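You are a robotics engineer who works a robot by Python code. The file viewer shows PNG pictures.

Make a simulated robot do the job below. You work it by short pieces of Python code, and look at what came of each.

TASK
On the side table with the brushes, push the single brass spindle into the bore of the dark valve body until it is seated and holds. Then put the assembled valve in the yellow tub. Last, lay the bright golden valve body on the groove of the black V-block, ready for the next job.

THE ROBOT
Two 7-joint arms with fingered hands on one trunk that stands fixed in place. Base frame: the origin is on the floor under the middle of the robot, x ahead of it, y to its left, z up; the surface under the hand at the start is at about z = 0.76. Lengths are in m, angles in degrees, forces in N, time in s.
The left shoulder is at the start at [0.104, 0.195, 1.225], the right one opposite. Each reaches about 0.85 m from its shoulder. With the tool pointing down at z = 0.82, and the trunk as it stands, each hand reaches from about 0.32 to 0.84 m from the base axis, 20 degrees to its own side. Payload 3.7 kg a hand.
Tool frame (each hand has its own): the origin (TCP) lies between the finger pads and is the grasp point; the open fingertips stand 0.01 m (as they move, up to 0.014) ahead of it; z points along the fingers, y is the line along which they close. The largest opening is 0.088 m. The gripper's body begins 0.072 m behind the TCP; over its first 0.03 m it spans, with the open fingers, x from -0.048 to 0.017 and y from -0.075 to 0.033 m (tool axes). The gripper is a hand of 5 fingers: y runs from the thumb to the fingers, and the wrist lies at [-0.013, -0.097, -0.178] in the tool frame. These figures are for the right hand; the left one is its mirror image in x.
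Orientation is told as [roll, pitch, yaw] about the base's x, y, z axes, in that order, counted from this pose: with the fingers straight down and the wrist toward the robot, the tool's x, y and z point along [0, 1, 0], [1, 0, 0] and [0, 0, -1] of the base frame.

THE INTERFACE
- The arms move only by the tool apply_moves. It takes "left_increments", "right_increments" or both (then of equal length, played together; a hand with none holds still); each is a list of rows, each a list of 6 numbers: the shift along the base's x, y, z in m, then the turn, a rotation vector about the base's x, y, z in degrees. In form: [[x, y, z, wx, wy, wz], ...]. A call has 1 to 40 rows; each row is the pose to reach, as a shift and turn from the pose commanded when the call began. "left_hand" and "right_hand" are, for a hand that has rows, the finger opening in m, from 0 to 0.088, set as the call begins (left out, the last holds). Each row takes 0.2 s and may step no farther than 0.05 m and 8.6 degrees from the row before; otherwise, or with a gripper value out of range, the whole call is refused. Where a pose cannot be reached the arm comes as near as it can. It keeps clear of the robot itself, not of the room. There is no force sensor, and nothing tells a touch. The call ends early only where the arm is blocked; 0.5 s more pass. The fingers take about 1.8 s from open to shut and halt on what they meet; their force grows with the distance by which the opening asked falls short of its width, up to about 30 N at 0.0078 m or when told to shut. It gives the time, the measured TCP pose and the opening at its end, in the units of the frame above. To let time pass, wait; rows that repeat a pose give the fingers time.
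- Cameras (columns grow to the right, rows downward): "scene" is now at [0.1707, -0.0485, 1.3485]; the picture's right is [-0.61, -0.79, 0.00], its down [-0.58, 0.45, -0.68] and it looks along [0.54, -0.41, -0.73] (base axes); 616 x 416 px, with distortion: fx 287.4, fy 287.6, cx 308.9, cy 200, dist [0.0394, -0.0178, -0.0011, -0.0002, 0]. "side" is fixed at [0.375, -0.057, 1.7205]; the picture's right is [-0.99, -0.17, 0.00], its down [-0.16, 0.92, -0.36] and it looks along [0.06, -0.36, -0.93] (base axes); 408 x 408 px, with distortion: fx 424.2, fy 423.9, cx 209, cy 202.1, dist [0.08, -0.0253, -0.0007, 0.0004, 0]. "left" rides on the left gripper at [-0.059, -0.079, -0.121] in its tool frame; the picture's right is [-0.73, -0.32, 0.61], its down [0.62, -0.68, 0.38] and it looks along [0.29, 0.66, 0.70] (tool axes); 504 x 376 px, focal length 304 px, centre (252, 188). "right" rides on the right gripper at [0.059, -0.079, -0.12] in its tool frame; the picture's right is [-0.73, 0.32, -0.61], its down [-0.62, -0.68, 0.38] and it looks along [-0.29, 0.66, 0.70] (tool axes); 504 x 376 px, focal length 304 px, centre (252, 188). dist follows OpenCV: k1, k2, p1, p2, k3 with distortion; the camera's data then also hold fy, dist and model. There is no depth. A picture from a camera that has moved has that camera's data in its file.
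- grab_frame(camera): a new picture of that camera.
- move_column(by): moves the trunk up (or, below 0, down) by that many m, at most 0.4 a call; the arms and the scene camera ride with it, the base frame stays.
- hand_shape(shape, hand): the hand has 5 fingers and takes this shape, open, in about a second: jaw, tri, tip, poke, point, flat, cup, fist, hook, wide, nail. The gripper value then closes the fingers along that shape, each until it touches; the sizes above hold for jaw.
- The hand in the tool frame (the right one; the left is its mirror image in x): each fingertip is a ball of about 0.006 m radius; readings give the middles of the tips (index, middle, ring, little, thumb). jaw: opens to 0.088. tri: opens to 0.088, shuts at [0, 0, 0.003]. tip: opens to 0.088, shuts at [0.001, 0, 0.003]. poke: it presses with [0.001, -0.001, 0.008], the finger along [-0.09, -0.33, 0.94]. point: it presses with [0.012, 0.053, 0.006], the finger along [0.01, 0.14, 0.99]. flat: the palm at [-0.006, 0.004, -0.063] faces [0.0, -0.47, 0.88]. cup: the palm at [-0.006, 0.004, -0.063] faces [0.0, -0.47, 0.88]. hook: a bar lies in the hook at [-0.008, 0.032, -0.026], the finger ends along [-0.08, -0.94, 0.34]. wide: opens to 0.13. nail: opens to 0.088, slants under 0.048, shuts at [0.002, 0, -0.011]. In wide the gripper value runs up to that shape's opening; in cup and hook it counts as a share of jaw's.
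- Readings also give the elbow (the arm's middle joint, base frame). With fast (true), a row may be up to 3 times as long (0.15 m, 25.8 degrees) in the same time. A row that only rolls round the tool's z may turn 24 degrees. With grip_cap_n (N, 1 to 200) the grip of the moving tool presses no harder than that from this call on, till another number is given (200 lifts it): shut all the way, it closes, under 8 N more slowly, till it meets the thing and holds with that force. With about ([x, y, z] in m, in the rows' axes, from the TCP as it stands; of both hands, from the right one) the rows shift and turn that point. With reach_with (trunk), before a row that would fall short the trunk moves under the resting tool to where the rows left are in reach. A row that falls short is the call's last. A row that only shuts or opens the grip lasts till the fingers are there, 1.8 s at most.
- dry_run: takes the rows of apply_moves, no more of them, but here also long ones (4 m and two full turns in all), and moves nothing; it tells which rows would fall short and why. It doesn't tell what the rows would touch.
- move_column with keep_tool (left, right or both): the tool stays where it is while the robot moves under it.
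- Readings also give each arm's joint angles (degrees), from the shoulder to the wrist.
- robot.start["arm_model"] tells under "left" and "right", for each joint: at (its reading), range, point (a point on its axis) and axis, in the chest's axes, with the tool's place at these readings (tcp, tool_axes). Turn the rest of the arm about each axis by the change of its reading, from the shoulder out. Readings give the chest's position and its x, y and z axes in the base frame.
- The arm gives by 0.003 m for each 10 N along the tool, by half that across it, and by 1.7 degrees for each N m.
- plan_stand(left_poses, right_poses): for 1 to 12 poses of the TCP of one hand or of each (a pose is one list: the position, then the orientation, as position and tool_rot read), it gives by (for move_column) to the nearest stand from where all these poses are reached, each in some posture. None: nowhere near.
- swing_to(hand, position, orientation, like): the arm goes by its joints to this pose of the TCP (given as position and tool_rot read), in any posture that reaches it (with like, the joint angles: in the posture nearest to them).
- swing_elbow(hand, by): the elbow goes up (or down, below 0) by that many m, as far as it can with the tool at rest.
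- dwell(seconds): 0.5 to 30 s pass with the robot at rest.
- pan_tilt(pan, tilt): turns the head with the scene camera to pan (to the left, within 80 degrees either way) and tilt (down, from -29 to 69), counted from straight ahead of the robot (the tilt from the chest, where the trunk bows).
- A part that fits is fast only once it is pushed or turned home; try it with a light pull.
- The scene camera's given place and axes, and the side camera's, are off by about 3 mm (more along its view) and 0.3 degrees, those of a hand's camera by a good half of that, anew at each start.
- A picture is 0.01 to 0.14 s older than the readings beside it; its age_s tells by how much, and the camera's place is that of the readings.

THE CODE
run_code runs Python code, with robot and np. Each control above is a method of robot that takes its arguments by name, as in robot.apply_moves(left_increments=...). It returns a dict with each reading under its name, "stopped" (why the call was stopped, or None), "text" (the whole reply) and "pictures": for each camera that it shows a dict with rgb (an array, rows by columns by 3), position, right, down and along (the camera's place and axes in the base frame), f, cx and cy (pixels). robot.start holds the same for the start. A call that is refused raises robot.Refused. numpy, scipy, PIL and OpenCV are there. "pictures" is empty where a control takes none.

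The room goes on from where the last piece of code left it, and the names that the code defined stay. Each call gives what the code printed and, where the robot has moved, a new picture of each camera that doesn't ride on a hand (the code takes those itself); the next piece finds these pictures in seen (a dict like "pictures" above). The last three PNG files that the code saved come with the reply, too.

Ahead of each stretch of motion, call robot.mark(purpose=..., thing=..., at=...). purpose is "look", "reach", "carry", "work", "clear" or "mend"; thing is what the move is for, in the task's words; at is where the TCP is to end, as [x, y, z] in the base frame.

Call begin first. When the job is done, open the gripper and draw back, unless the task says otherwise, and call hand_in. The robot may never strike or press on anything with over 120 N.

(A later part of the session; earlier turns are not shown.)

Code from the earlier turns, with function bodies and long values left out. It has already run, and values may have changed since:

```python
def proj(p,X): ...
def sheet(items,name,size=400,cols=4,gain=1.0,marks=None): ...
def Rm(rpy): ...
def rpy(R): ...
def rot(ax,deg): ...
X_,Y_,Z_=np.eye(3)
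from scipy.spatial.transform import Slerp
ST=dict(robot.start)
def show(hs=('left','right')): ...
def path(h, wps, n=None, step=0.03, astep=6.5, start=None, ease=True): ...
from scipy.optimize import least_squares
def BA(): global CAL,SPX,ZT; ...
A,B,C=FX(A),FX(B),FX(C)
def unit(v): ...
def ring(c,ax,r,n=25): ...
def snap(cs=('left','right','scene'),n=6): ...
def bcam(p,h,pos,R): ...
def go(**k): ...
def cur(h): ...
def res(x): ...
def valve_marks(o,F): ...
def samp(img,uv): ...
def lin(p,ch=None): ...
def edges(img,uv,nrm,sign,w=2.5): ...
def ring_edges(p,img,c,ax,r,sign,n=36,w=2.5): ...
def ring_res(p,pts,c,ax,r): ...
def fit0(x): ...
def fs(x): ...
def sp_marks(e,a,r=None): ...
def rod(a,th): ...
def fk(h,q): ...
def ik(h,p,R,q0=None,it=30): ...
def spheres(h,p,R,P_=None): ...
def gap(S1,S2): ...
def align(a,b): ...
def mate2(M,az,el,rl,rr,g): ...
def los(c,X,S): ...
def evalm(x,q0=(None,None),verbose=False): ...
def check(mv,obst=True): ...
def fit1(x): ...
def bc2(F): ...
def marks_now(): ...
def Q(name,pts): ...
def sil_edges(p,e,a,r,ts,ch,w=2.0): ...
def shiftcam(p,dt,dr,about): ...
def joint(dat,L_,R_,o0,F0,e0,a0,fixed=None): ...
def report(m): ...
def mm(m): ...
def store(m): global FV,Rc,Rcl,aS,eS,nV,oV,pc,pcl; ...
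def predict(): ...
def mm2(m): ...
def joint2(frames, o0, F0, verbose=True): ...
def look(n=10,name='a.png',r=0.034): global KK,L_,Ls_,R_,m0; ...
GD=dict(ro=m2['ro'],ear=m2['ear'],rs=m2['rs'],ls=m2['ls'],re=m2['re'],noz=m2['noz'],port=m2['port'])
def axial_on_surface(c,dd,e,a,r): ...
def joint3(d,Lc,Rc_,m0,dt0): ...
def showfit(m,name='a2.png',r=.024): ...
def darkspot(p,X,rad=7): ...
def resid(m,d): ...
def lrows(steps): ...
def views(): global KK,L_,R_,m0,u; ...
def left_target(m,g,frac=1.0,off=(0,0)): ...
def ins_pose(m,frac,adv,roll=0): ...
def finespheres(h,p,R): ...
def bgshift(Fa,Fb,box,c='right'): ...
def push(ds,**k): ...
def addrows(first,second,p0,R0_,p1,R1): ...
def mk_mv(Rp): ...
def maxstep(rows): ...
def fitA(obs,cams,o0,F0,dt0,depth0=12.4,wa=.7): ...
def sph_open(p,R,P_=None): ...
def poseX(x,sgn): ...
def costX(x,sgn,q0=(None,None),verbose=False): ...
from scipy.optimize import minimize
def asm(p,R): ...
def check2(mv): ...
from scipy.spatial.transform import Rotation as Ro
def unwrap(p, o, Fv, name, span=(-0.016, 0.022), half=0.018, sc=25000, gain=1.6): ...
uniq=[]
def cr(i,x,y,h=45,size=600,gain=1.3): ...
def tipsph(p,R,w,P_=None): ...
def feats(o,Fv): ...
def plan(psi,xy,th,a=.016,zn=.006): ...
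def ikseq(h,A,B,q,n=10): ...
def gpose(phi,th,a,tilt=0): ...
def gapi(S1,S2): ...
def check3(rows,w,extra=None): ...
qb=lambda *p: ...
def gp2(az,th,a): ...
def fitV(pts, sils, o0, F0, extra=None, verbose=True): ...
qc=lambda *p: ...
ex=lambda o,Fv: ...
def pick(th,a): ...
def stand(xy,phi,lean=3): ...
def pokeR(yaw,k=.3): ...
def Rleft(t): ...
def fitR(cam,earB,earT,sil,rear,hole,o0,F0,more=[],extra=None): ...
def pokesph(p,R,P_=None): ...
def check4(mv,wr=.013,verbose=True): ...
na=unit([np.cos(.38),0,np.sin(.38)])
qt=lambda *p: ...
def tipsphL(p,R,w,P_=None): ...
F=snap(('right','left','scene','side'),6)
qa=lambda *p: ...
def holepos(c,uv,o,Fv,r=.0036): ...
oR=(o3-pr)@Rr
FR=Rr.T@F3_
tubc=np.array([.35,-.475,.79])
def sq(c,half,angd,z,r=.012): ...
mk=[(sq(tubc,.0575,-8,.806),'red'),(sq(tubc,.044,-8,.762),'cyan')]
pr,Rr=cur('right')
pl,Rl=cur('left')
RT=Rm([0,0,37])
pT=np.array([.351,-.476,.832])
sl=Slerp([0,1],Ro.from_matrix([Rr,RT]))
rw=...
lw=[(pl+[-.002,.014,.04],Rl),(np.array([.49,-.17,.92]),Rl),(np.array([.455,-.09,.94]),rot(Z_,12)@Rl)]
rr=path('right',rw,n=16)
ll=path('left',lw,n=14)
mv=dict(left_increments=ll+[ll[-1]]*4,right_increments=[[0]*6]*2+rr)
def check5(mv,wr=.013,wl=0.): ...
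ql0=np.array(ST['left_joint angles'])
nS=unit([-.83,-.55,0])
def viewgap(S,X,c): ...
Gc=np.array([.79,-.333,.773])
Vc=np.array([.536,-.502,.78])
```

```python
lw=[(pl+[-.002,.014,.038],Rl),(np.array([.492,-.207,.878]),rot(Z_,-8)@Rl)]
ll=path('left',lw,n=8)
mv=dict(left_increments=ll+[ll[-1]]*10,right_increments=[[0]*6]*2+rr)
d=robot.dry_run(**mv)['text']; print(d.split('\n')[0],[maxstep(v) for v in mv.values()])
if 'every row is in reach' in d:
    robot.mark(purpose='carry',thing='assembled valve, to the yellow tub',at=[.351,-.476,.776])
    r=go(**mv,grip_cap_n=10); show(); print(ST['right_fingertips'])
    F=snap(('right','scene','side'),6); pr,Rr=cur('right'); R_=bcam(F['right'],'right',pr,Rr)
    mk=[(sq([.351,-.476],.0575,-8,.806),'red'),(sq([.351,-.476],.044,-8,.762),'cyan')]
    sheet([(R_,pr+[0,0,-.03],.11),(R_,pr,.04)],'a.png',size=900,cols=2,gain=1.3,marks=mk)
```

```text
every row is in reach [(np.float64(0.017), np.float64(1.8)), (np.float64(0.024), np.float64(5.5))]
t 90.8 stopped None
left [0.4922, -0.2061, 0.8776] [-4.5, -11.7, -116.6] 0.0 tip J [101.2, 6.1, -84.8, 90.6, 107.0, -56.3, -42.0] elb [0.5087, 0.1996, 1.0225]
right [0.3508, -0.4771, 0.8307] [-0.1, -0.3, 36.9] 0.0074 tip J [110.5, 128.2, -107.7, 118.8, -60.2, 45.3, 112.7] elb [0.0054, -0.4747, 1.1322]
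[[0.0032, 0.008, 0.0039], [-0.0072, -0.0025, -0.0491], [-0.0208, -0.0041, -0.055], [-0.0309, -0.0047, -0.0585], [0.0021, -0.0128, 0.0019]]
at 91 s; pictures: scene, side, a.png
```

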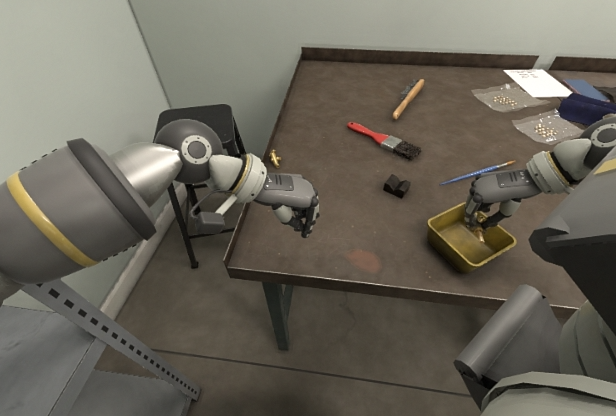

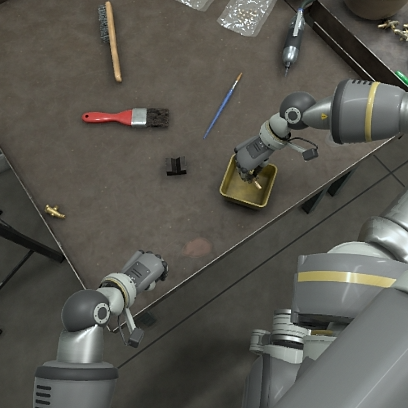

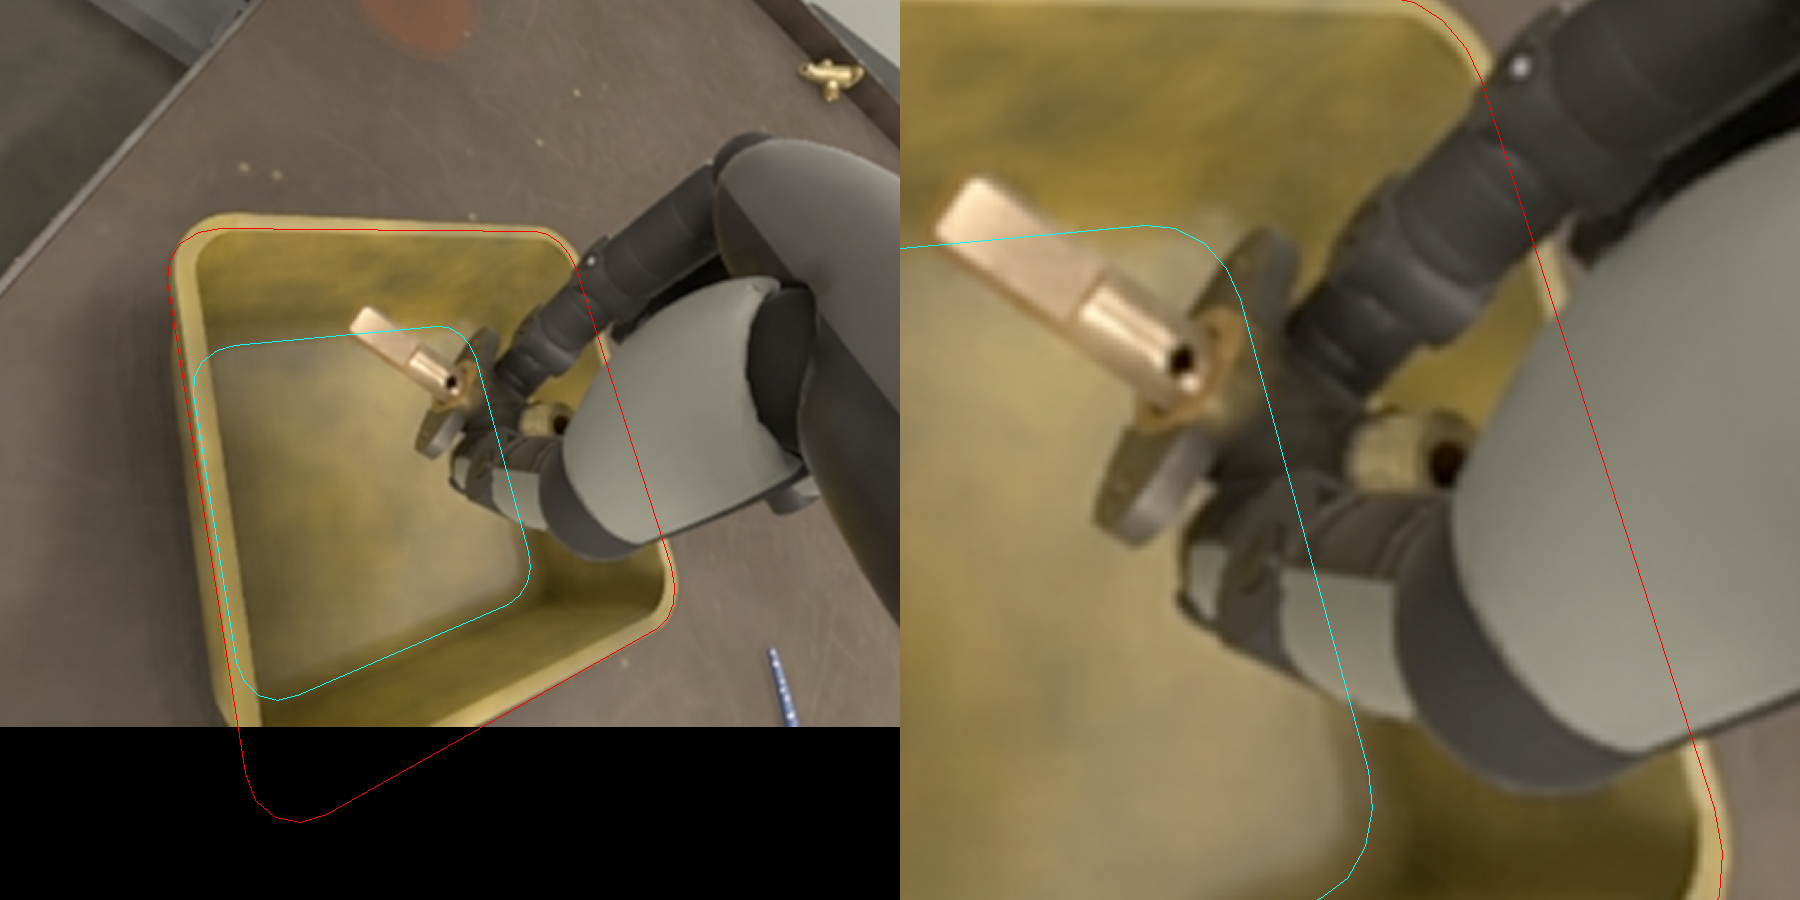

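```python
qa=lambda *p:Q('a.png',[p])[0]
tr=np.array(ST['right_fingertips'])@Rr.T+pr; mt=(tr[0]+tr[4])/2
pts=[(R_,qa(1243,272),[0,0,-.0108],.6),(R_,qa(1118,497),[0,0,.0108],.5),(R_,qa(957,205),[-.0254,.002,0],.6),(R_,qa(1450,462),GD['port'],.6)]
o4,F4_=fitV(pts,[(R_,qa(*s),.0037,.4) for s in((1140,285),(1175,312),(1090,352),(1125,380))],pr+Rr@[.014,-.002,.002],Rr@FR,extra=lambda o,Fv:((mt-o)@Fv)[1:]*1e3/1.5)
print('hole',holepos(R_,qa(1181,358),o4,F4_)); oR=(o4-pr)@Rr; FR=Rr.T@F4_; print((oR*1e3).round(1),FR.T.round(2))
hull=np.vstack([ring(o4+F4_@(GD['noz']+.003*na),F4_@na,.0045),ring(o4-.0254*F4_[:,0],F4_[:,0],.0031),ring(o4+F4_@[.02,-.0088,0],F4_[:,1],.003),ring(o4+.002*F4_[:,0],F4_[:,0],.007)]+[ring(o4+F4_@[.002,0,s*.0108],F4_[:,0],.0037) for s in(1,-1)])
dz=.7635-hull[:,2].min(); print('lowest',hull[hull[:,2].argmin()],'dz',dz)
pT2=pr+[.0005,0,dz]
def tubclear(S,c=(.351,-.476)):
    Pl_=(S[:,:3]-[c[0],c[1],0])@rot(Z_,-8); m=np.abs(Pl_[:,:2]).max(1); z=S[:,2]; zz=np.clip(z,.762,.808); wall=.044+(zz-.762)/.046*.009
    return np.where(z>.808,np.hypot(np.maximum(np.abs(m-.055)-.003,0),z-.808),wall-m)-S[:,3]
print('hand',tubclear(tipsph(pT2,Rr,.03)).min().round(4),'part',tubclear(np.c_[hull+pT2-pr,np.zeros(len(hull))]).min().round(4),pT2)
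rows=path('right',[(pT2,Rr)],n=6); print(robot.dry_run(right_increments=rows)['text'].split('\n')[0])
```

```text
rms 0.7 x [ -2.2   1.2   0.5  -3.9   4.6 -19.6] sd [0.9 0.3 1.2 2.4 3.1 2.1]
[ 0.  -0.1  1.5 -1.9  0.  -0.9 -0.1  0.6  0.1 -0.1 -1.4 -0.9 -0.2  0.3
 -0.   0.   0.  -0.   0.  -0. ]
hole (np.float64(2.73), 7.1)
[16.3 -3.   1.5] [[-0.99  0.07  0.07]
 [-0.09 -0.19 -0.98]
 [-0.06 -0.98  0.19]]
lowest [ 0.3514 -0.4809  0.8198] dz -0.05634589822108671
hand 0.0091 part 0.0123 [ 0.3515 -0.476   0.7757]
every row is in reach
at 91 s; pictures: scene, side
```

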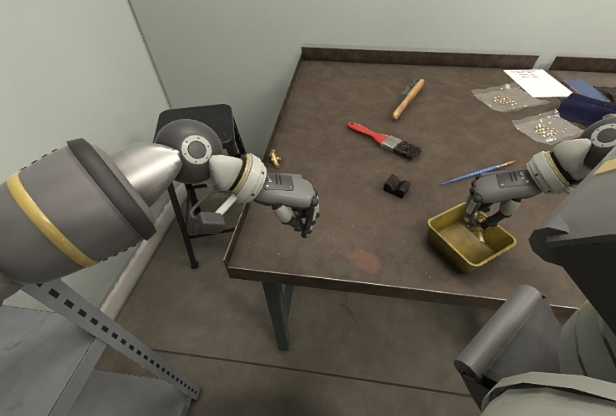

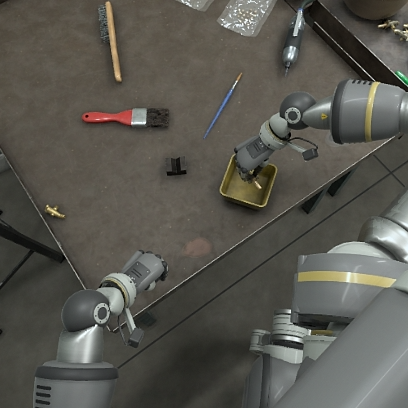

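```python
robot.mark(purpose='carry',thing='assembled valve, onto the floor of the yellow tub',at=[float(v) for v in pT2])
r=go(right_increments=rows)
robot.mark(purpose='clear',thing='assembled valve in the yellow tub',at=[float(v) for v in pT2])
r=go(right_increments=[[0]*6],right_hand=.038); show(); print(ST['right_fingertips'])
F=snap(('right','scene','side','left'),6); pr,Rr=cur('right'); L_,R_=bc2(F)
sheet([(R_,pr,.06),(F['scene'],pr+[0,0,.02],.1)],'a.png',size=800,cols=2,gain=1.3)
FT=F
```

```text
t 94.4 stopped None
left [0.4922, -0.2061, 0.8776] [-4.5, -11.7, -116.6] 0.0 tip J [100.9, 6.0, -84.9, 90.3, 107.1, -56.3, -42.2] elb [0.5077, 0.1976, 1.0232]
right [0.3519, -0.4758, 0.7748] [0.0, -0.3, 37.0] 0.0361 tip J [114.3, 123.8, -119.6, 114.4, -60.8, 38.5, 107.8] elb [0.0278, -0.487, 1.115]
[[0.0018, 0.0253, 0.0035], [-0.0069, -0.0036, -0.0404], [-0.0207, -0.006, -0.0467], [-0.0294, -0.007, -0.0524], [-0.0002, -0.0269, 0.0032]]
at 94 s; pictures: scene, side, a.png
```

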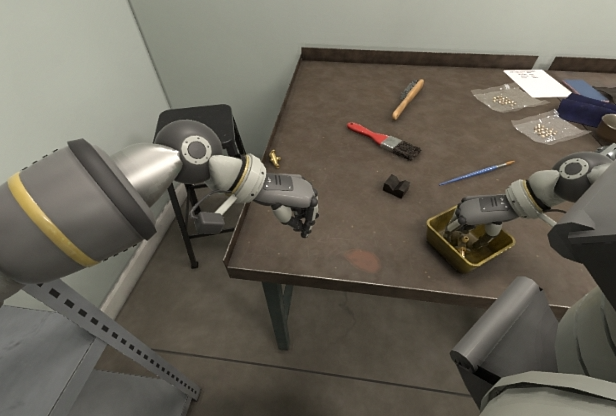

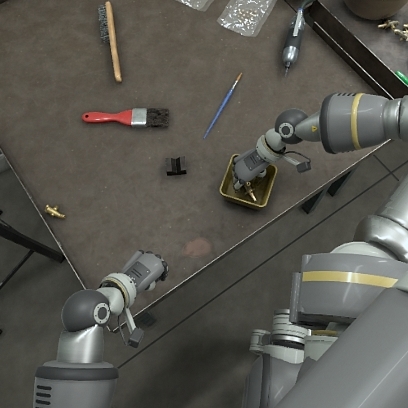

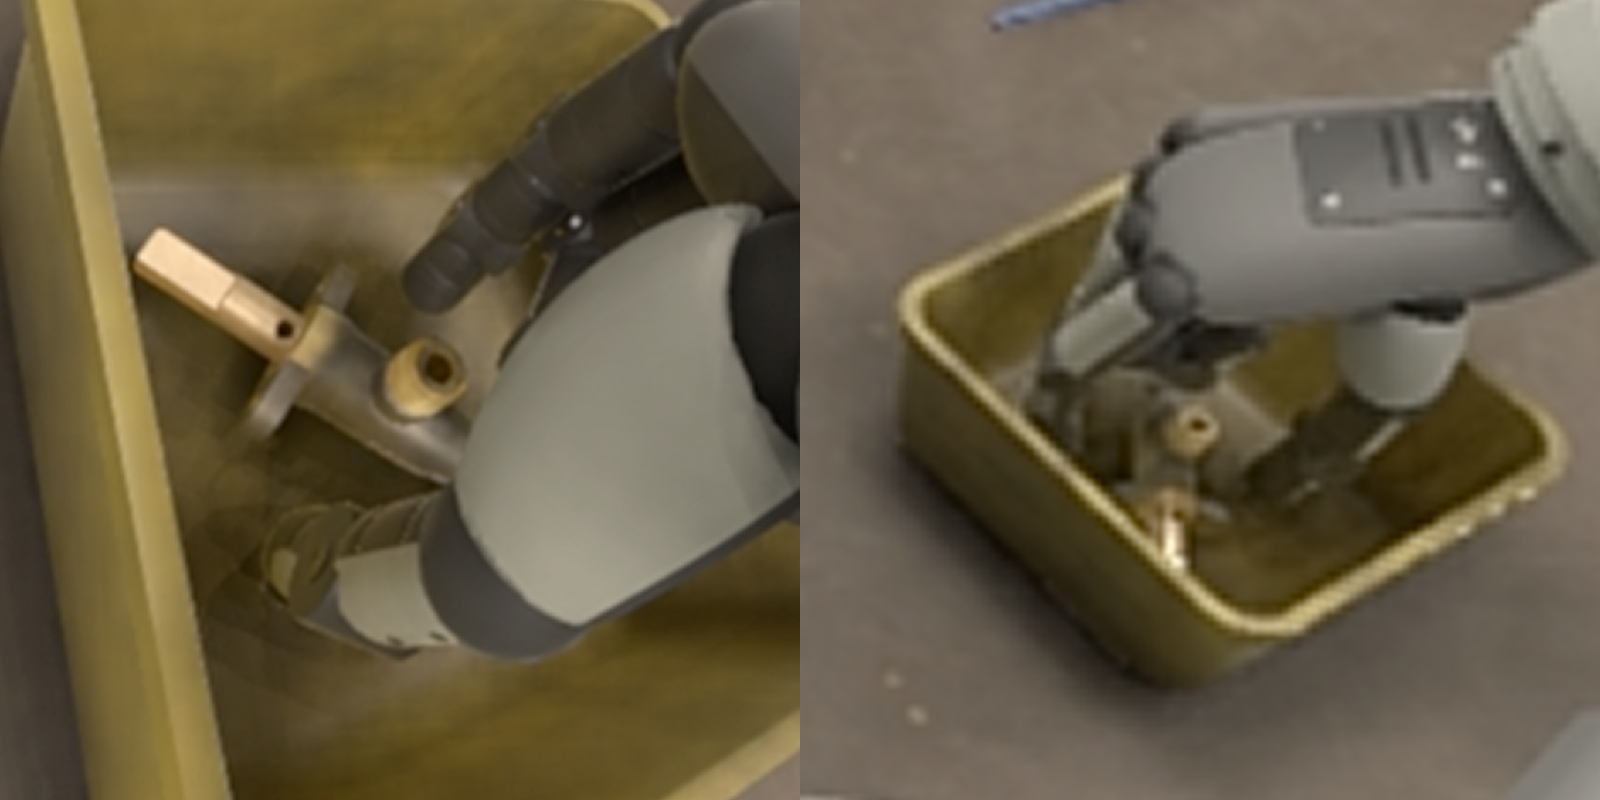

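```python
def visible(c,X):
    d=(X-c['position'])@c['along']
    if d<=.02: return False
    u,v=proj(c,X)[0]; h,w=c['rgb'].shape[:2]; return 5<u<w-5 and 5<v<h-5
cands=[('A.r',A['right']),('A.l',A['left']),('B.l',B['left']),('B.r',B['right']),('T.r',R_),('T.l',L_),('T.sc',FT['scene']),('T.side',FT['side']),('A.sc',A['scene'])]
GL=[(n_,c) for n_,c in cands if visible(c,Gc)]; print([(n_,round(np.linalg.norm(c['position']-Gc),2)) for n_,c in GL])
sheet([(c,Gc,.045) for n_,c in GL],'a.png',size=450,cols=4,gain=1.2)
allc=cands+[(f'{k}.{kk}',v) for k,kk,v in uniq]
VL=sorted([(n_,c) for n_,c in allc if visible(c,Vc)],key=lambda t:np.linalg.norm(t[1]['position']-Vc)); print([(n_,round(np.linalg.norm(c['position']-Vc),2)) for n_,c in VL])
VL=VL[:21]+[('T.sc',FT['scene']),('T.side',FT['side']),('A.r',A['right'])]
sheet([(c,Vc-[0,0,.008],.045) for n_,c in VL],'b.png',size=300,cols=6,gain=1.9)
```

```text
[('A.r', np.float64(0.65)), ('A.l', np.float64(0.66)), ('B.l', np.float64(0.59)), ('T.r', np.float64(0.57)), ('T.sc', np.float64(0.75)), ('T.side', np.float64(1.07)), ('A.sc', np.float64(0.89))]
[('T.r', np.float64(0.31)), ('B.r', np.float64(0.37)), ('B.right', np.float64(0.37)), ('K9.left', np.float64(0.38)), ('KK.left', np.float64(0.39)), ('K10.left', np.float64(0.39)), ('K11.left', np.float64(0.39)), ('T.l', np.float64(0.46)), ('P.right', np.float64(0.49)), ('A.r', np.float64(0.49)), ('A.right', np.float64(0.49)), ('T.sc', np.float64(0.69)), ('A.sc', np.float64(0.81)), ('T.side', np.float64(1.05))]
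at 94 s; pictures: a.png, b.png
```

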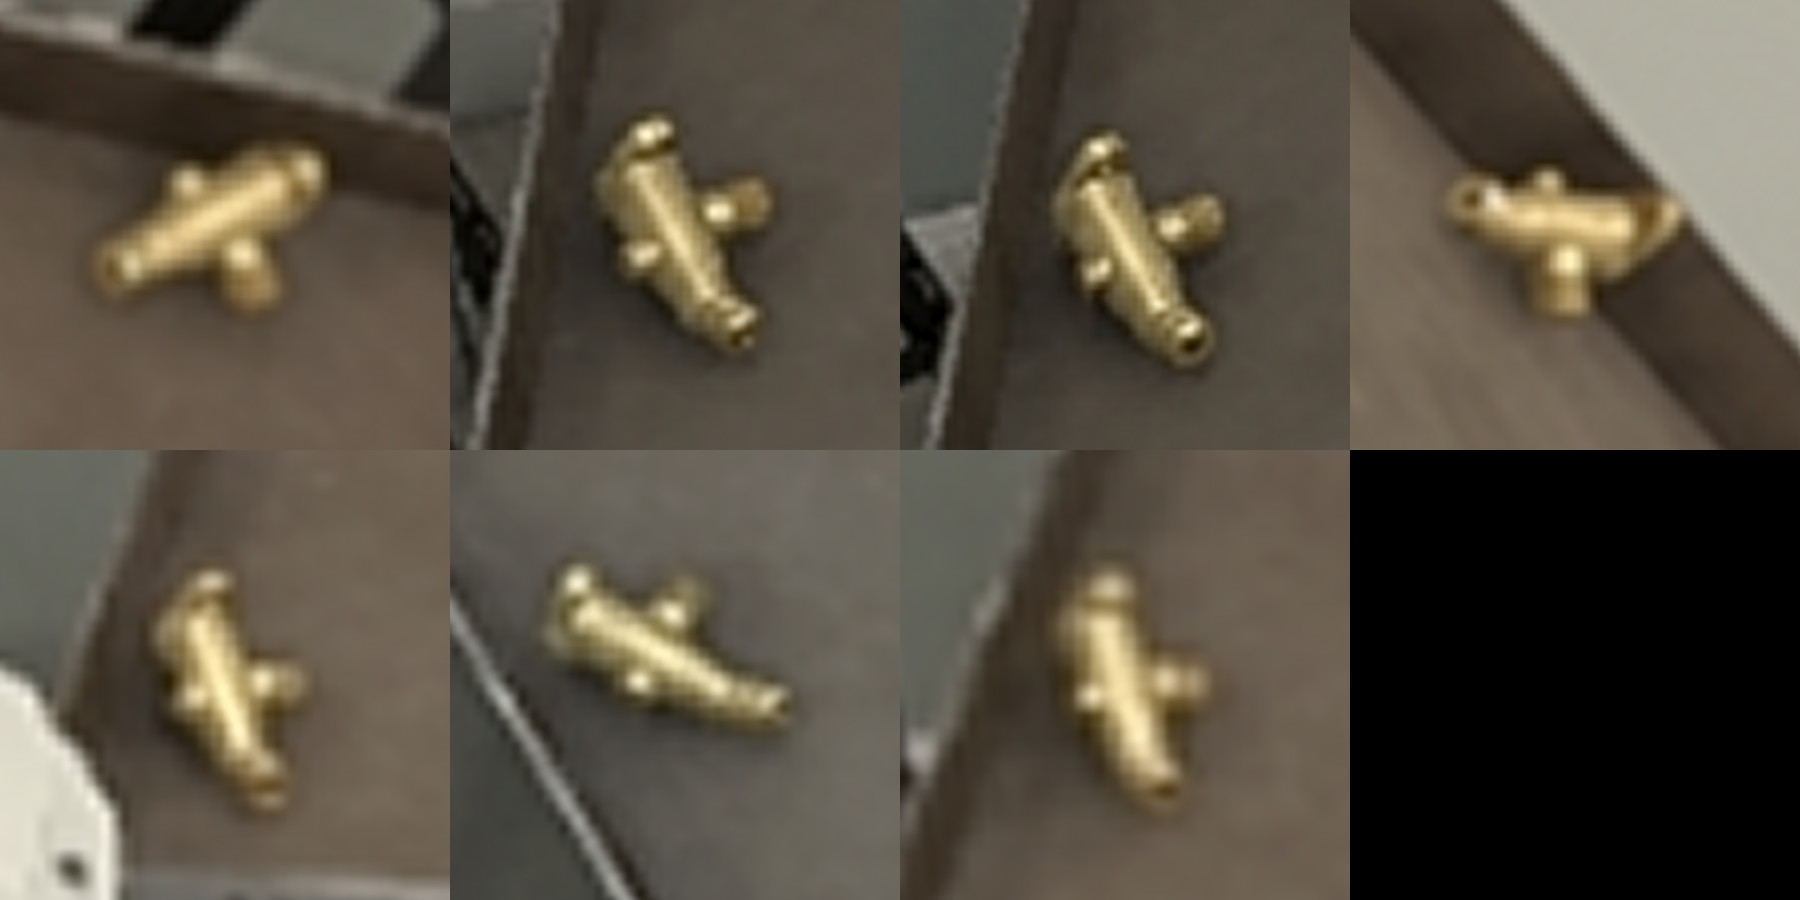

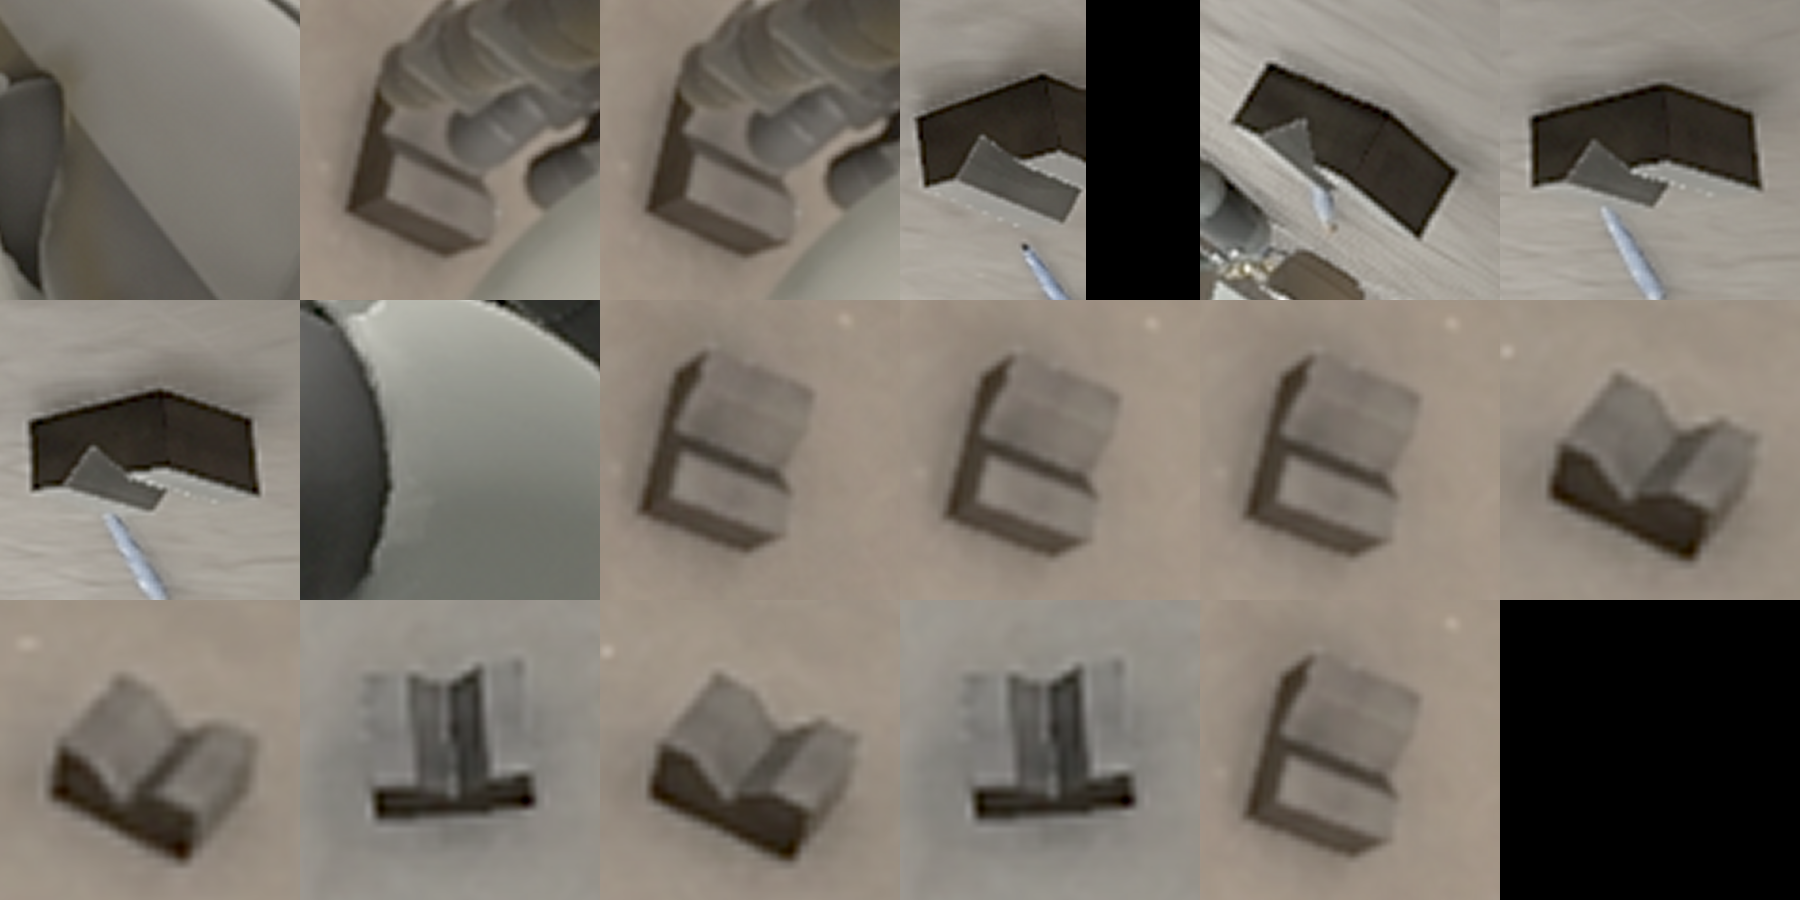

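```python
n='a.png'; cams=[c for _,c in GL]; qa=lambda *p:Q(n,[p])[0]
nozE=GD['noz']+.0032*na; eT=[.002,0,.012]; bo=[.02,-.008,0]; po=[.016,.0155,0]
obs=[(0,(112,268),nozE),(0,(305,170),eT),(0,(186,182),bo),(0,(252,285),po),
     (1,(740,335),nozE),(1,(652,133),eT),(1,(640,257),bo),(1,(752,200),po),
     (2,(1190,343),nozE),(2,(1102,152),eT),(2,(1097,272),bo),(2,(1205,217),po),
     (3,(1470,202),nozE),(3,(1662,213),eT),(3,(1548,182),bo),(3,(1561,298),po),
     (4,(266,792),nozE),(4,(208,585),eT),(4,(190,700),bo),(4,(290,682),po)]
pts=[(cams[i],qa(*uv),X,2.) for i,uv,X in obs]
a0=unit([-.91,.29,-.29]); y0=unit(np.cross(Z_,a0)); y0=rot(a0,-18)@y0; Fi=np.array([a0,y0,np.cross(a0,y0)]).T; print(Fi.T.round(2))
def restG(o,Fv):
    low=lambda c,nrm,r:ring(o+Fv@np.array(c),Fv@np.array(nrm),r)[:,2].min()
    return [(low([.0036,0,-.0108],[1,0,0],.0037)-ZT)*1e3/.5,(low([.016,.0188,0],[0,1,0],.0043)-ZT)*1e3/.7,(min(low(GD['noz']-.003*na,na,.0045),low([.036,0,.001],[1,0,.2],.0048))-ZT)*1e3/.7]
oG,FG=fitV(pts,[],np.array([.81,-.337,.7754]),Fi,restG)
print(oG,FG.T.round(3),'az',np.degrees(np.arctan2(FG[1,0],FG[0,0])))
sheet([(c,Gc,.045) for n_,c in GL],'c.png',size=450,cols=4,gain=1.2,marks=valve_marks(oG,FG))
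VD=dict(VL); VS=[VD['K11.left'],VD['KK.left'],VD['B.r'],VD['A.r'],VD['T.sc'],VD['T.side']]
sheet([(c,Vc-[0,0,.008],.04) for c in VS],'b.png',size=600,cols=3,gain=1.9)
```

```text
[[-0.91  0.29 -0.29]
 [-0.2  -0.93 -0.3 ]
 [-0.36 -0.21  0.91]]
rms 0.66 x [-3.2  0.3 -1.2  0.5  0.1 -0.9] sd [0.7 0.7 0.4 1.9 1.2 1.7]
[-0.2  1.  -0.7  1.5 -0.4  1.3  0.3  1.4 -0.1  0.8 -0.1  1.1 -0.8  0.8
 -0.6  0.5 -0.3 -0.7 -0.2 -0.9 -1.4 -0.4 -0.9 -1.1  0.3 -0.3 -0.   0.4
 -0.5  0.8  0.4  0.7  0.1 -0.3  0.6  0.6 -0.7  0.2 -0.4  0.2  0.3  0.3
  0.6 -0.   0.  -0.   0.   0.  -0. ]
[ 0.8068 -0.3367  0.7742] [[-0.907  0.307 -0.287]
 [-0.219 -0.928 -0.303]
 [-0.359 -0.213  0.909]] az 161.28125796348337
at 94 s; pictures: c.png, b.png
```

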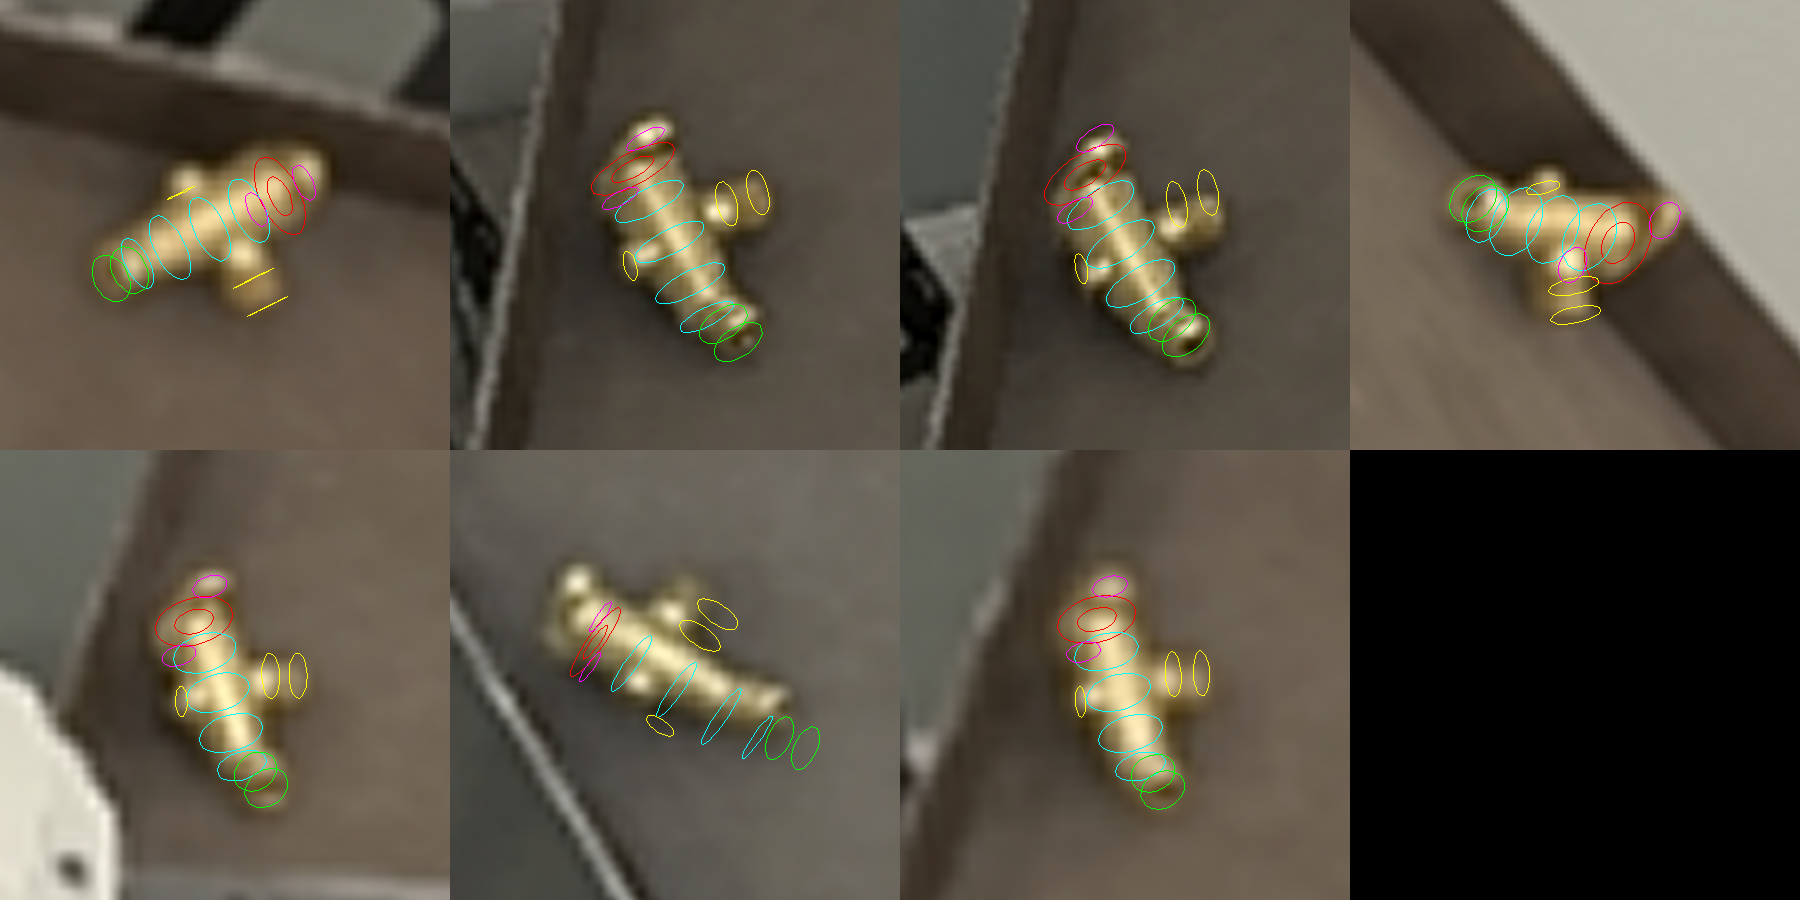

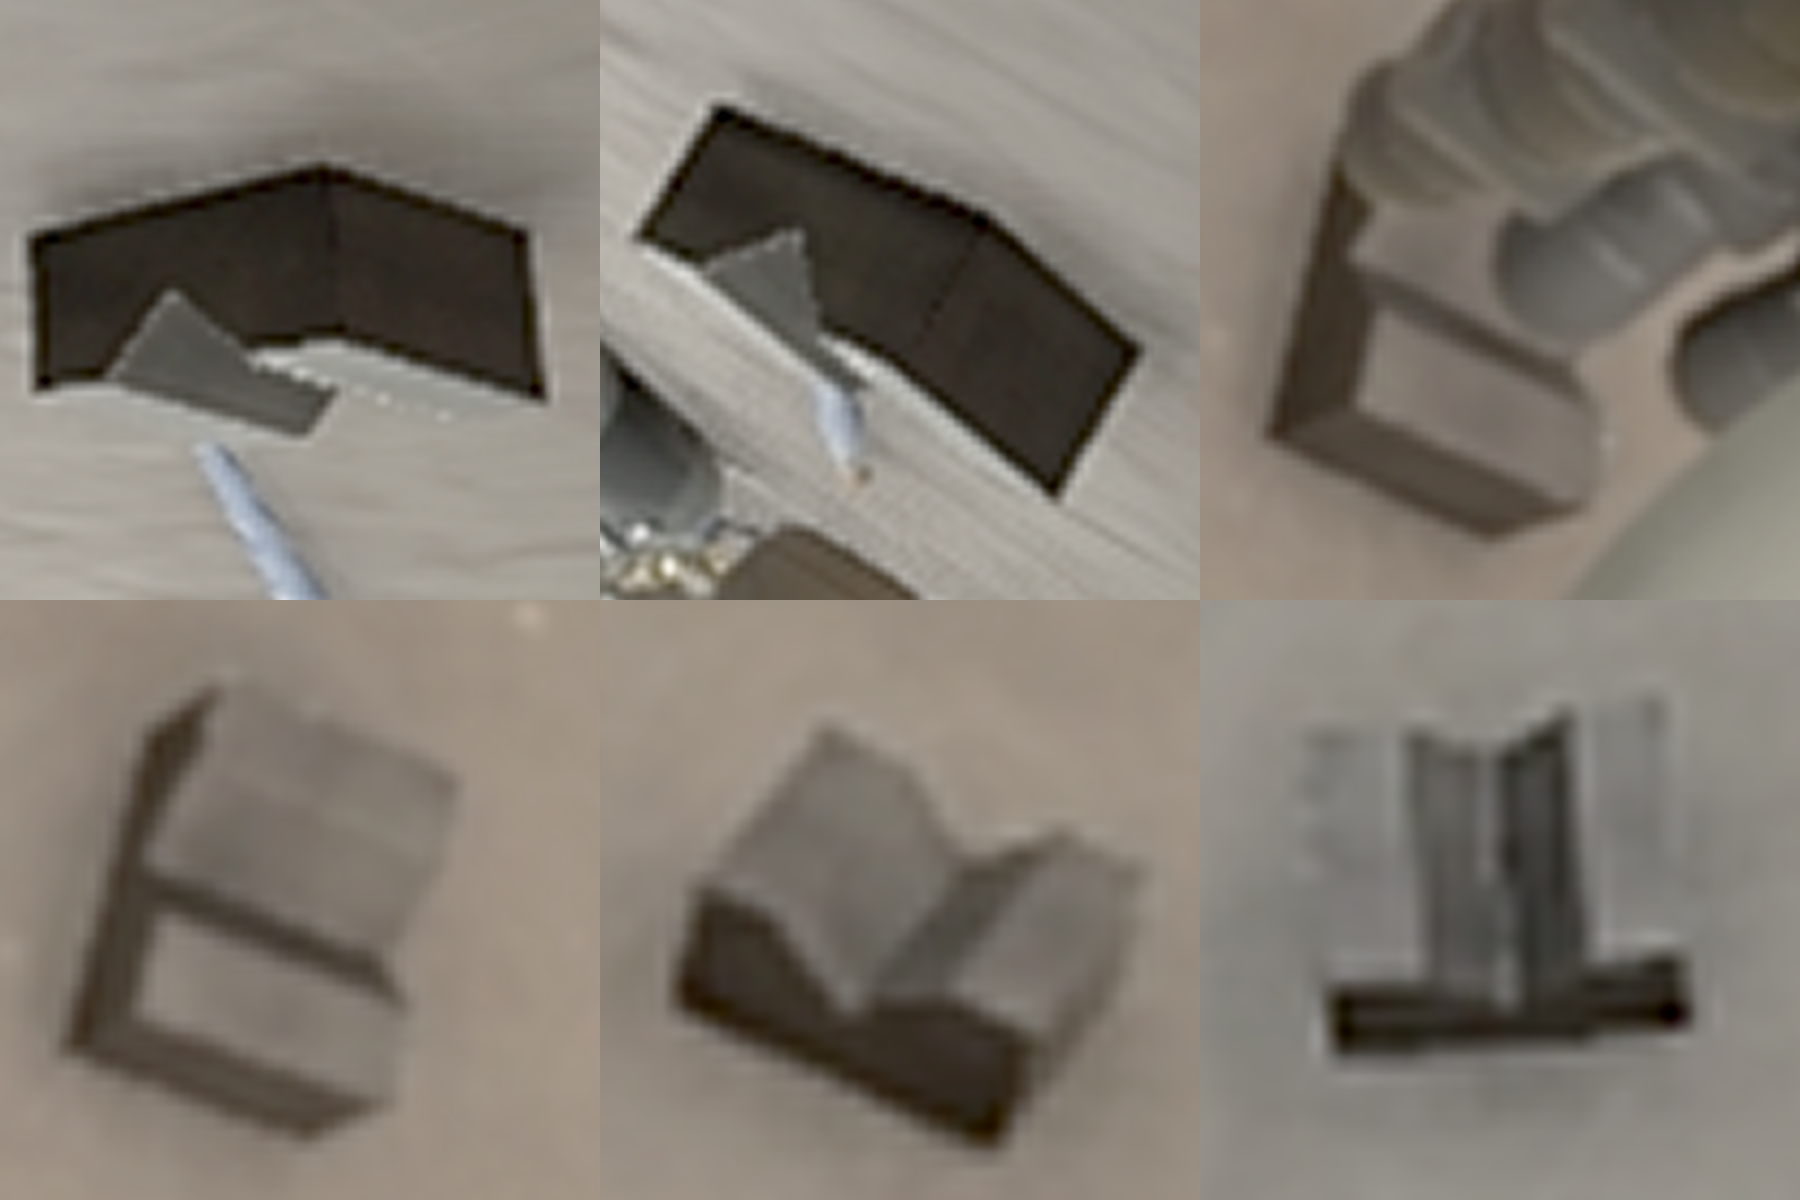

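```python
def VP(x,su,sv,kind):
    cx,cy,yaw,W,L,H,g,d=x[:8]
    u,z={'b':(su*W/2,0),'t':(su*W/2,H),'g':(su*g,H),'v':(0,H-d)}[kind]
    return np.array([cx/1e3,cy/1e3,ZT])+rot(Z_,yaw)@np.array([u,sv*L/2,z])/1e3
ob={0:[(-1,1,'b',30,235),(-1,1,'t',35,390),(1,1,'b',325,165),(1,1,'t',335,338),(1,-1,'b',528,232),(1,-1,'t',548,402),(-1,1,'g',110,380),(0,1,'v',173,290),(1,1,'g',252,350),(-1,-1,'g',303,437)],
    1:[(-1,1,'b',718,103),(-1,1,'t',635,238),(1,1,'b',990,215),(1,-1,'b',1142,348),(1,-1,'t',1058,497),(-1,1,'g',705,270),(0,1,'v',798,228),(1,1,'g',820,335)],
    2:[(-1,1,'b',1268,435),(-1,1,'t',1358,410),(-1,-1,'b',1492,543),(-1,-1,'t',1588,510),(-1,1,'g',1378,303)],
    3:[(-1,1,'b',65,1047),(-1,1,'t',135,1015),(-1,-1,'b',310,1140),(-1,-1,'t',388,1105),(-1,1,'g',160,908),(-1,-1,'g',405,1005),(1,1,'t',222,678),(1,-1,'t',460,778),(1,1,'b',145,738)],
    4:[(1,1,'t',697,885),(1,1,'b',672,998),(-1,1,'t',1032,1045),(-1,1,'b',1003,1148),(1,1,'g',770,908),(0,1,'v',848,1015),(-1,1,'g',945,997),(1,-1,'t',822,722),(-1,-1,'t',1143,868),(-1,-1,'g',1062,828),(0,-1,'v',958,862)]}
VOBS=[(VS[i],[(su,sv,k,Q('b.png',[(x,y)])[0]) for su,sv,k,x,y in l]) for i,l in ob.items()]
def fitB(VOBS,x0,sig=None):
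    nC=len(VOBS); sig=sig or [2.]*nC
    def res(x):
        r=[]
        for i,(c,l) in enumerate(VOBS):
            for su,sv,k,uv in l:
                P=VP(x,su,sv,k); d=(P-c['position'])@c['along']; r+=list(((proj(c,P)[0]-uv)*d/c['f']*1e3-x[8+2*i:10+2*i])/.6)
            r+=list(x[8+2*i:10+2*i]/sig[i])
        return np.array(r)
    s=least_squares(res,np.r_[x0[:8],np.zeros(2*nC)]); sd=np.sqrt(np.diag(np.linalg.inv(s.jac.T@s.jac)))
    print('rms',np.sqrt(np.mean(s.fun**2)).round(2),s.x.round(1),'sd',sd[:8].round(1)); return s.x[:8]
xV=fitB(VOBS,np.array([536,-502,15,48,35,21,11,11.]))
def vmarks(x):
    prof=[(-1,'b'),(-1,'t'),(-1,'g'),(0,'v'),(1,'g'),(1,'t'),(1,'b'),(-1,'b')]
    return [(np.array([VP(x,s,sv,k) for s,k in prof]),'red') for sv in(1,-1)]+[(np.array([VP(x,s,sv,k) for sv in(1,-1)]),'red') for s,k in prof[:-1]]
sheet([(c,Vc-[0,0,.008],.04) for c in VS],'c.png',size=450,cols=3,gain=1.9,marks=vmarks(xV))
```

```text
rms 0.95 [ 532.7 -499.8   15.8   46.7   36.6   22.    11.    10.7   -1.1   -3.4
   -0.4   -2.4    1.5   -0.3    0.9    0.3    0.2   -1.1] sd [0.9 1.1 0.3 0.3 0.3 0.3 0.2 0.4]
at 94 s; pictures: c.png
```

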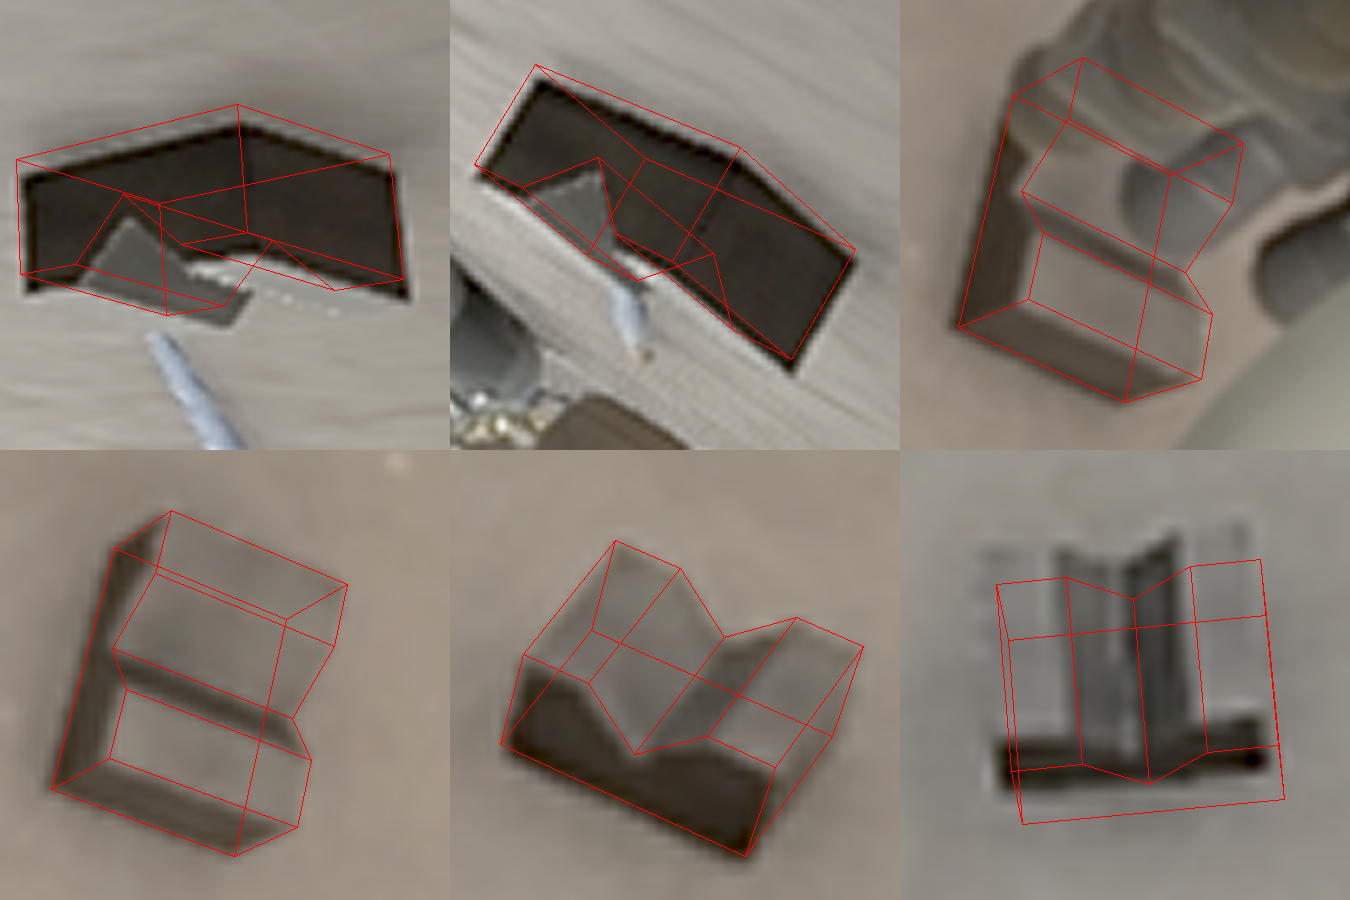

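```python
def cloud():
    P=[]; E=np.eye(3)
    for a in np.arange(0,.0361,.001): P.append(ring(np.array([a,0,max(0,a-.03)*.15]),E[0],np.interp(a,[0,.004,.008,.025,.036],[.007,.007,.0066,.0065,.0048])))
    for t in np.arange(-.007,.0033,.001): P.append(ring(GD['noz']+t*na,na,.0045))
    for y in np.arange(.005,.0189,.001): P.append(ring(np.array([.0158,y,0]),E[1],.0046))
    for y in(-.0088,-.0078,-.0068): P.append(ring(np.array([.02,y,0]),E[1],.003))
    for a in(0,.0018,.0036):
        for s in(1,-1):
            for z,r in((.0108,.0037),(.007,.0048),(.004,.0058)): P.append(ring(np.array([a,0,s*z]),E[0],r))
    return np.vstack(P)
CL=cloud(); com=np.array([.0175,.001,.0003]); Rb=rot(Z_,xV[2]); cbk=np.array([xV[0]/1e3,xV[1]/1e3,ZT])
def vpose(x,aend):
    # x: lateral mm, port elevation, yaw, pitch ; block's far end at axial position aend
    e=np.radians(x[1]); a=np.array([0,1.,0]); y=np.array([-np.cos(e),0,np.sin(e)]); Fv=np.array([a,y,np.cross(a,y)]).T
    Fv=rot(Z_,x[2])@rot(X_,x[3])@Fv
    o=np.array([x[0]/1e3,-xV[4]/2e3-aend+.0175,0])-Fv[:,0]*.0175
    P=o+CL@Fv.T; ins=(np.abs(P[:,0])<xV[3]/2e3)&(np.abs(P[:,1])<xV[4]/2e3)
    h=np.where(ins,np.minimum(xV[5],xV[5]-xV[7]+np.abs(P[:,0])*1e3*xV[7]/xV[6])/1e3,0); o[2]=(h-P[:,2]).max()
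    return o,Fv
for e0 in (0,20,35,50,70,90):
    f=lambda x:(lambda o,Fv:(o+Fv@com)[2]*1e3)(*vpose(x,.006))
    s=minimize(f,[0,e0,0,0],method='Nelder-Mead',options=dict(initial_simplex=np.array([0,e0,0,0])+np.vstack([np.zeros(4),np.diag([1,4,3,3])]),xatol=.05,fatol=.002))
    print(e0,s.x.round(1),'com height',round(s.fun,2),'start',round(f([0,e0,0,0]),2))
def portgrip(o,Fv,beta,yv=.0135,tilt=0):
    # beta: angle of the hand from the port's direction, toward the top ear
    b=np.radians(beta); z=-(Fv[:,1]*np.cos(b)+Fv[:,2]*np.sin(b)); y=-Fv[:,0]; R=np.array([np.cross(y,z),y,z]).T; R=rot(Fv[:,1],tilt)@R
    return o+Fv@[.0158,yv,0]-R@[.0005,-.0015,.003],R
qr0=np.array(ST['right_joint angles'])
def ikbest(p,R,seeds=([90,60,-95,70,0,40,100],[70,70,-80,80,90,-40,10],[90,60,-90,60,60,40,40],[60,80,-70,100,90,-60,-20])):
    out=[ik('right',p,R,s,40) for s in seeds]; out=[o for o in out if o[1]<.001]
    return [(o[0].round(),round(o[2])) for o in sorted(out,key=lambda o:-o[2])[:2]]
for beta in (65,75,90):
  for tilt in (0,15):
    p,R=portgrip(oG,FG,beta,tilt=tilt); S=tipsph(p,R,.028); S9=tipsph(p,R,.006)
    Cw=np.c_[oG+CL@FG.T,np.zeros(len(CL))]; body=Cw[CL[:,1]<.0072]
    rimd=np.hypot(np.maximum(0,(.483-S[:,0]-S[:,1])/1.414),np.maximum(0,S[:,2]-.785))-S[:,3]
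    print(beta,tilt,p.round(4),rpy(R).round(),'low %.4f %.4f rim %.4f body %.4f'%((S[:,2]-S[:,3]).min(),(S9[:,2]-S9[:,3]).min(),rimd.min(),gap(S,body)),ikbest(p,R))
```

```text
0 [  0.5  20.4   3.6 -28.1] com height 17.99 start 26.92
20 [ -1.    7.8  -3.  -24.9] com height 17.69 start 24.84
35 [ -0.7  38.6   0.8 -21.3] com height 18.88 start 24.99
50 [  0.    6.4   4.3 -23.1] com height 18.68 start 24.86
70 [  1.2  15.4   4.4 -29.5] com height 18.08 start 25.29
90 [  1.3  74.1  12.9 -21.9] com height 20.24 start 24.02
65 0 [ 0.7896 -0.3469  0.7678] [ 43. -17. -19.] low 0.7527 0.7558 rim 0.0119 body 0.0020 [(array([ 80.,  57., -78.,  68.,  21.,   7., 100.]), 66), (array([ 64.,  52., -48.,  68., 116., -12., -10.]), 48)]
65 15 [ 0.7888 -0.3468  0.7679] [ 46. -31. -24.] low 0.7483 0.7539 rim 0.0145 body 0.0030 [(array([ 54.,  48., -39.,  70.,  34.,   7.,  60.]), 68), (array([ 65.,  54., -61.,  70.,  76.,  15.,  31.]), 68)]
75 0 [ 0.7896 -0.3466  0.7682] [ 33. -17. -19.] low 0.7527 0.7559 rim 0.0120 body 0.0020 [(array([ 70.,  55., -58.,  74.,  52., -12.,  54.]), 70), (array([ 67.,  54., -54.,  74.,  55., -14.,  49.]), 70)]
75 15 [ 0.7888 -0.3464  0.7682] [ 36. -31. -24.] low 0.7484 0.7540 rim 0.0145 body 0.0030 [(array([ 49.,  44., -27.,  77.,  13.,  -9.,  67.]), 67), (array([ 48.,  43., -24.,  77.,  21.,  -9.,  57.]), 66)]
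90 0 [ 0.7897 -0.3459  0.7686] [ 18. -17. -19.] low 0.7529 0.7560 rim 0.0120 body 0.0020 [(array([ 74.,  55., -62.,  81.,  25., -29.,  73.]), 63), (array([ 66.,  52., -49.,  81.,  28., -32.,  63.]), 63)]
90 15 [ 0.7888 -0.3457  0.7686] [ 21. -31. -24.] low 0.7485 0.7541 rim 0.0146 body 0.0008 [(array([ 55.,  48., -41.,  84., -10., -29.,  90.]), 60), (array([ 55.,  48., -40.,  84., -10., -29.,  89.]), 60)]
at 94 s; pictures: none, as the robot has not moved
```

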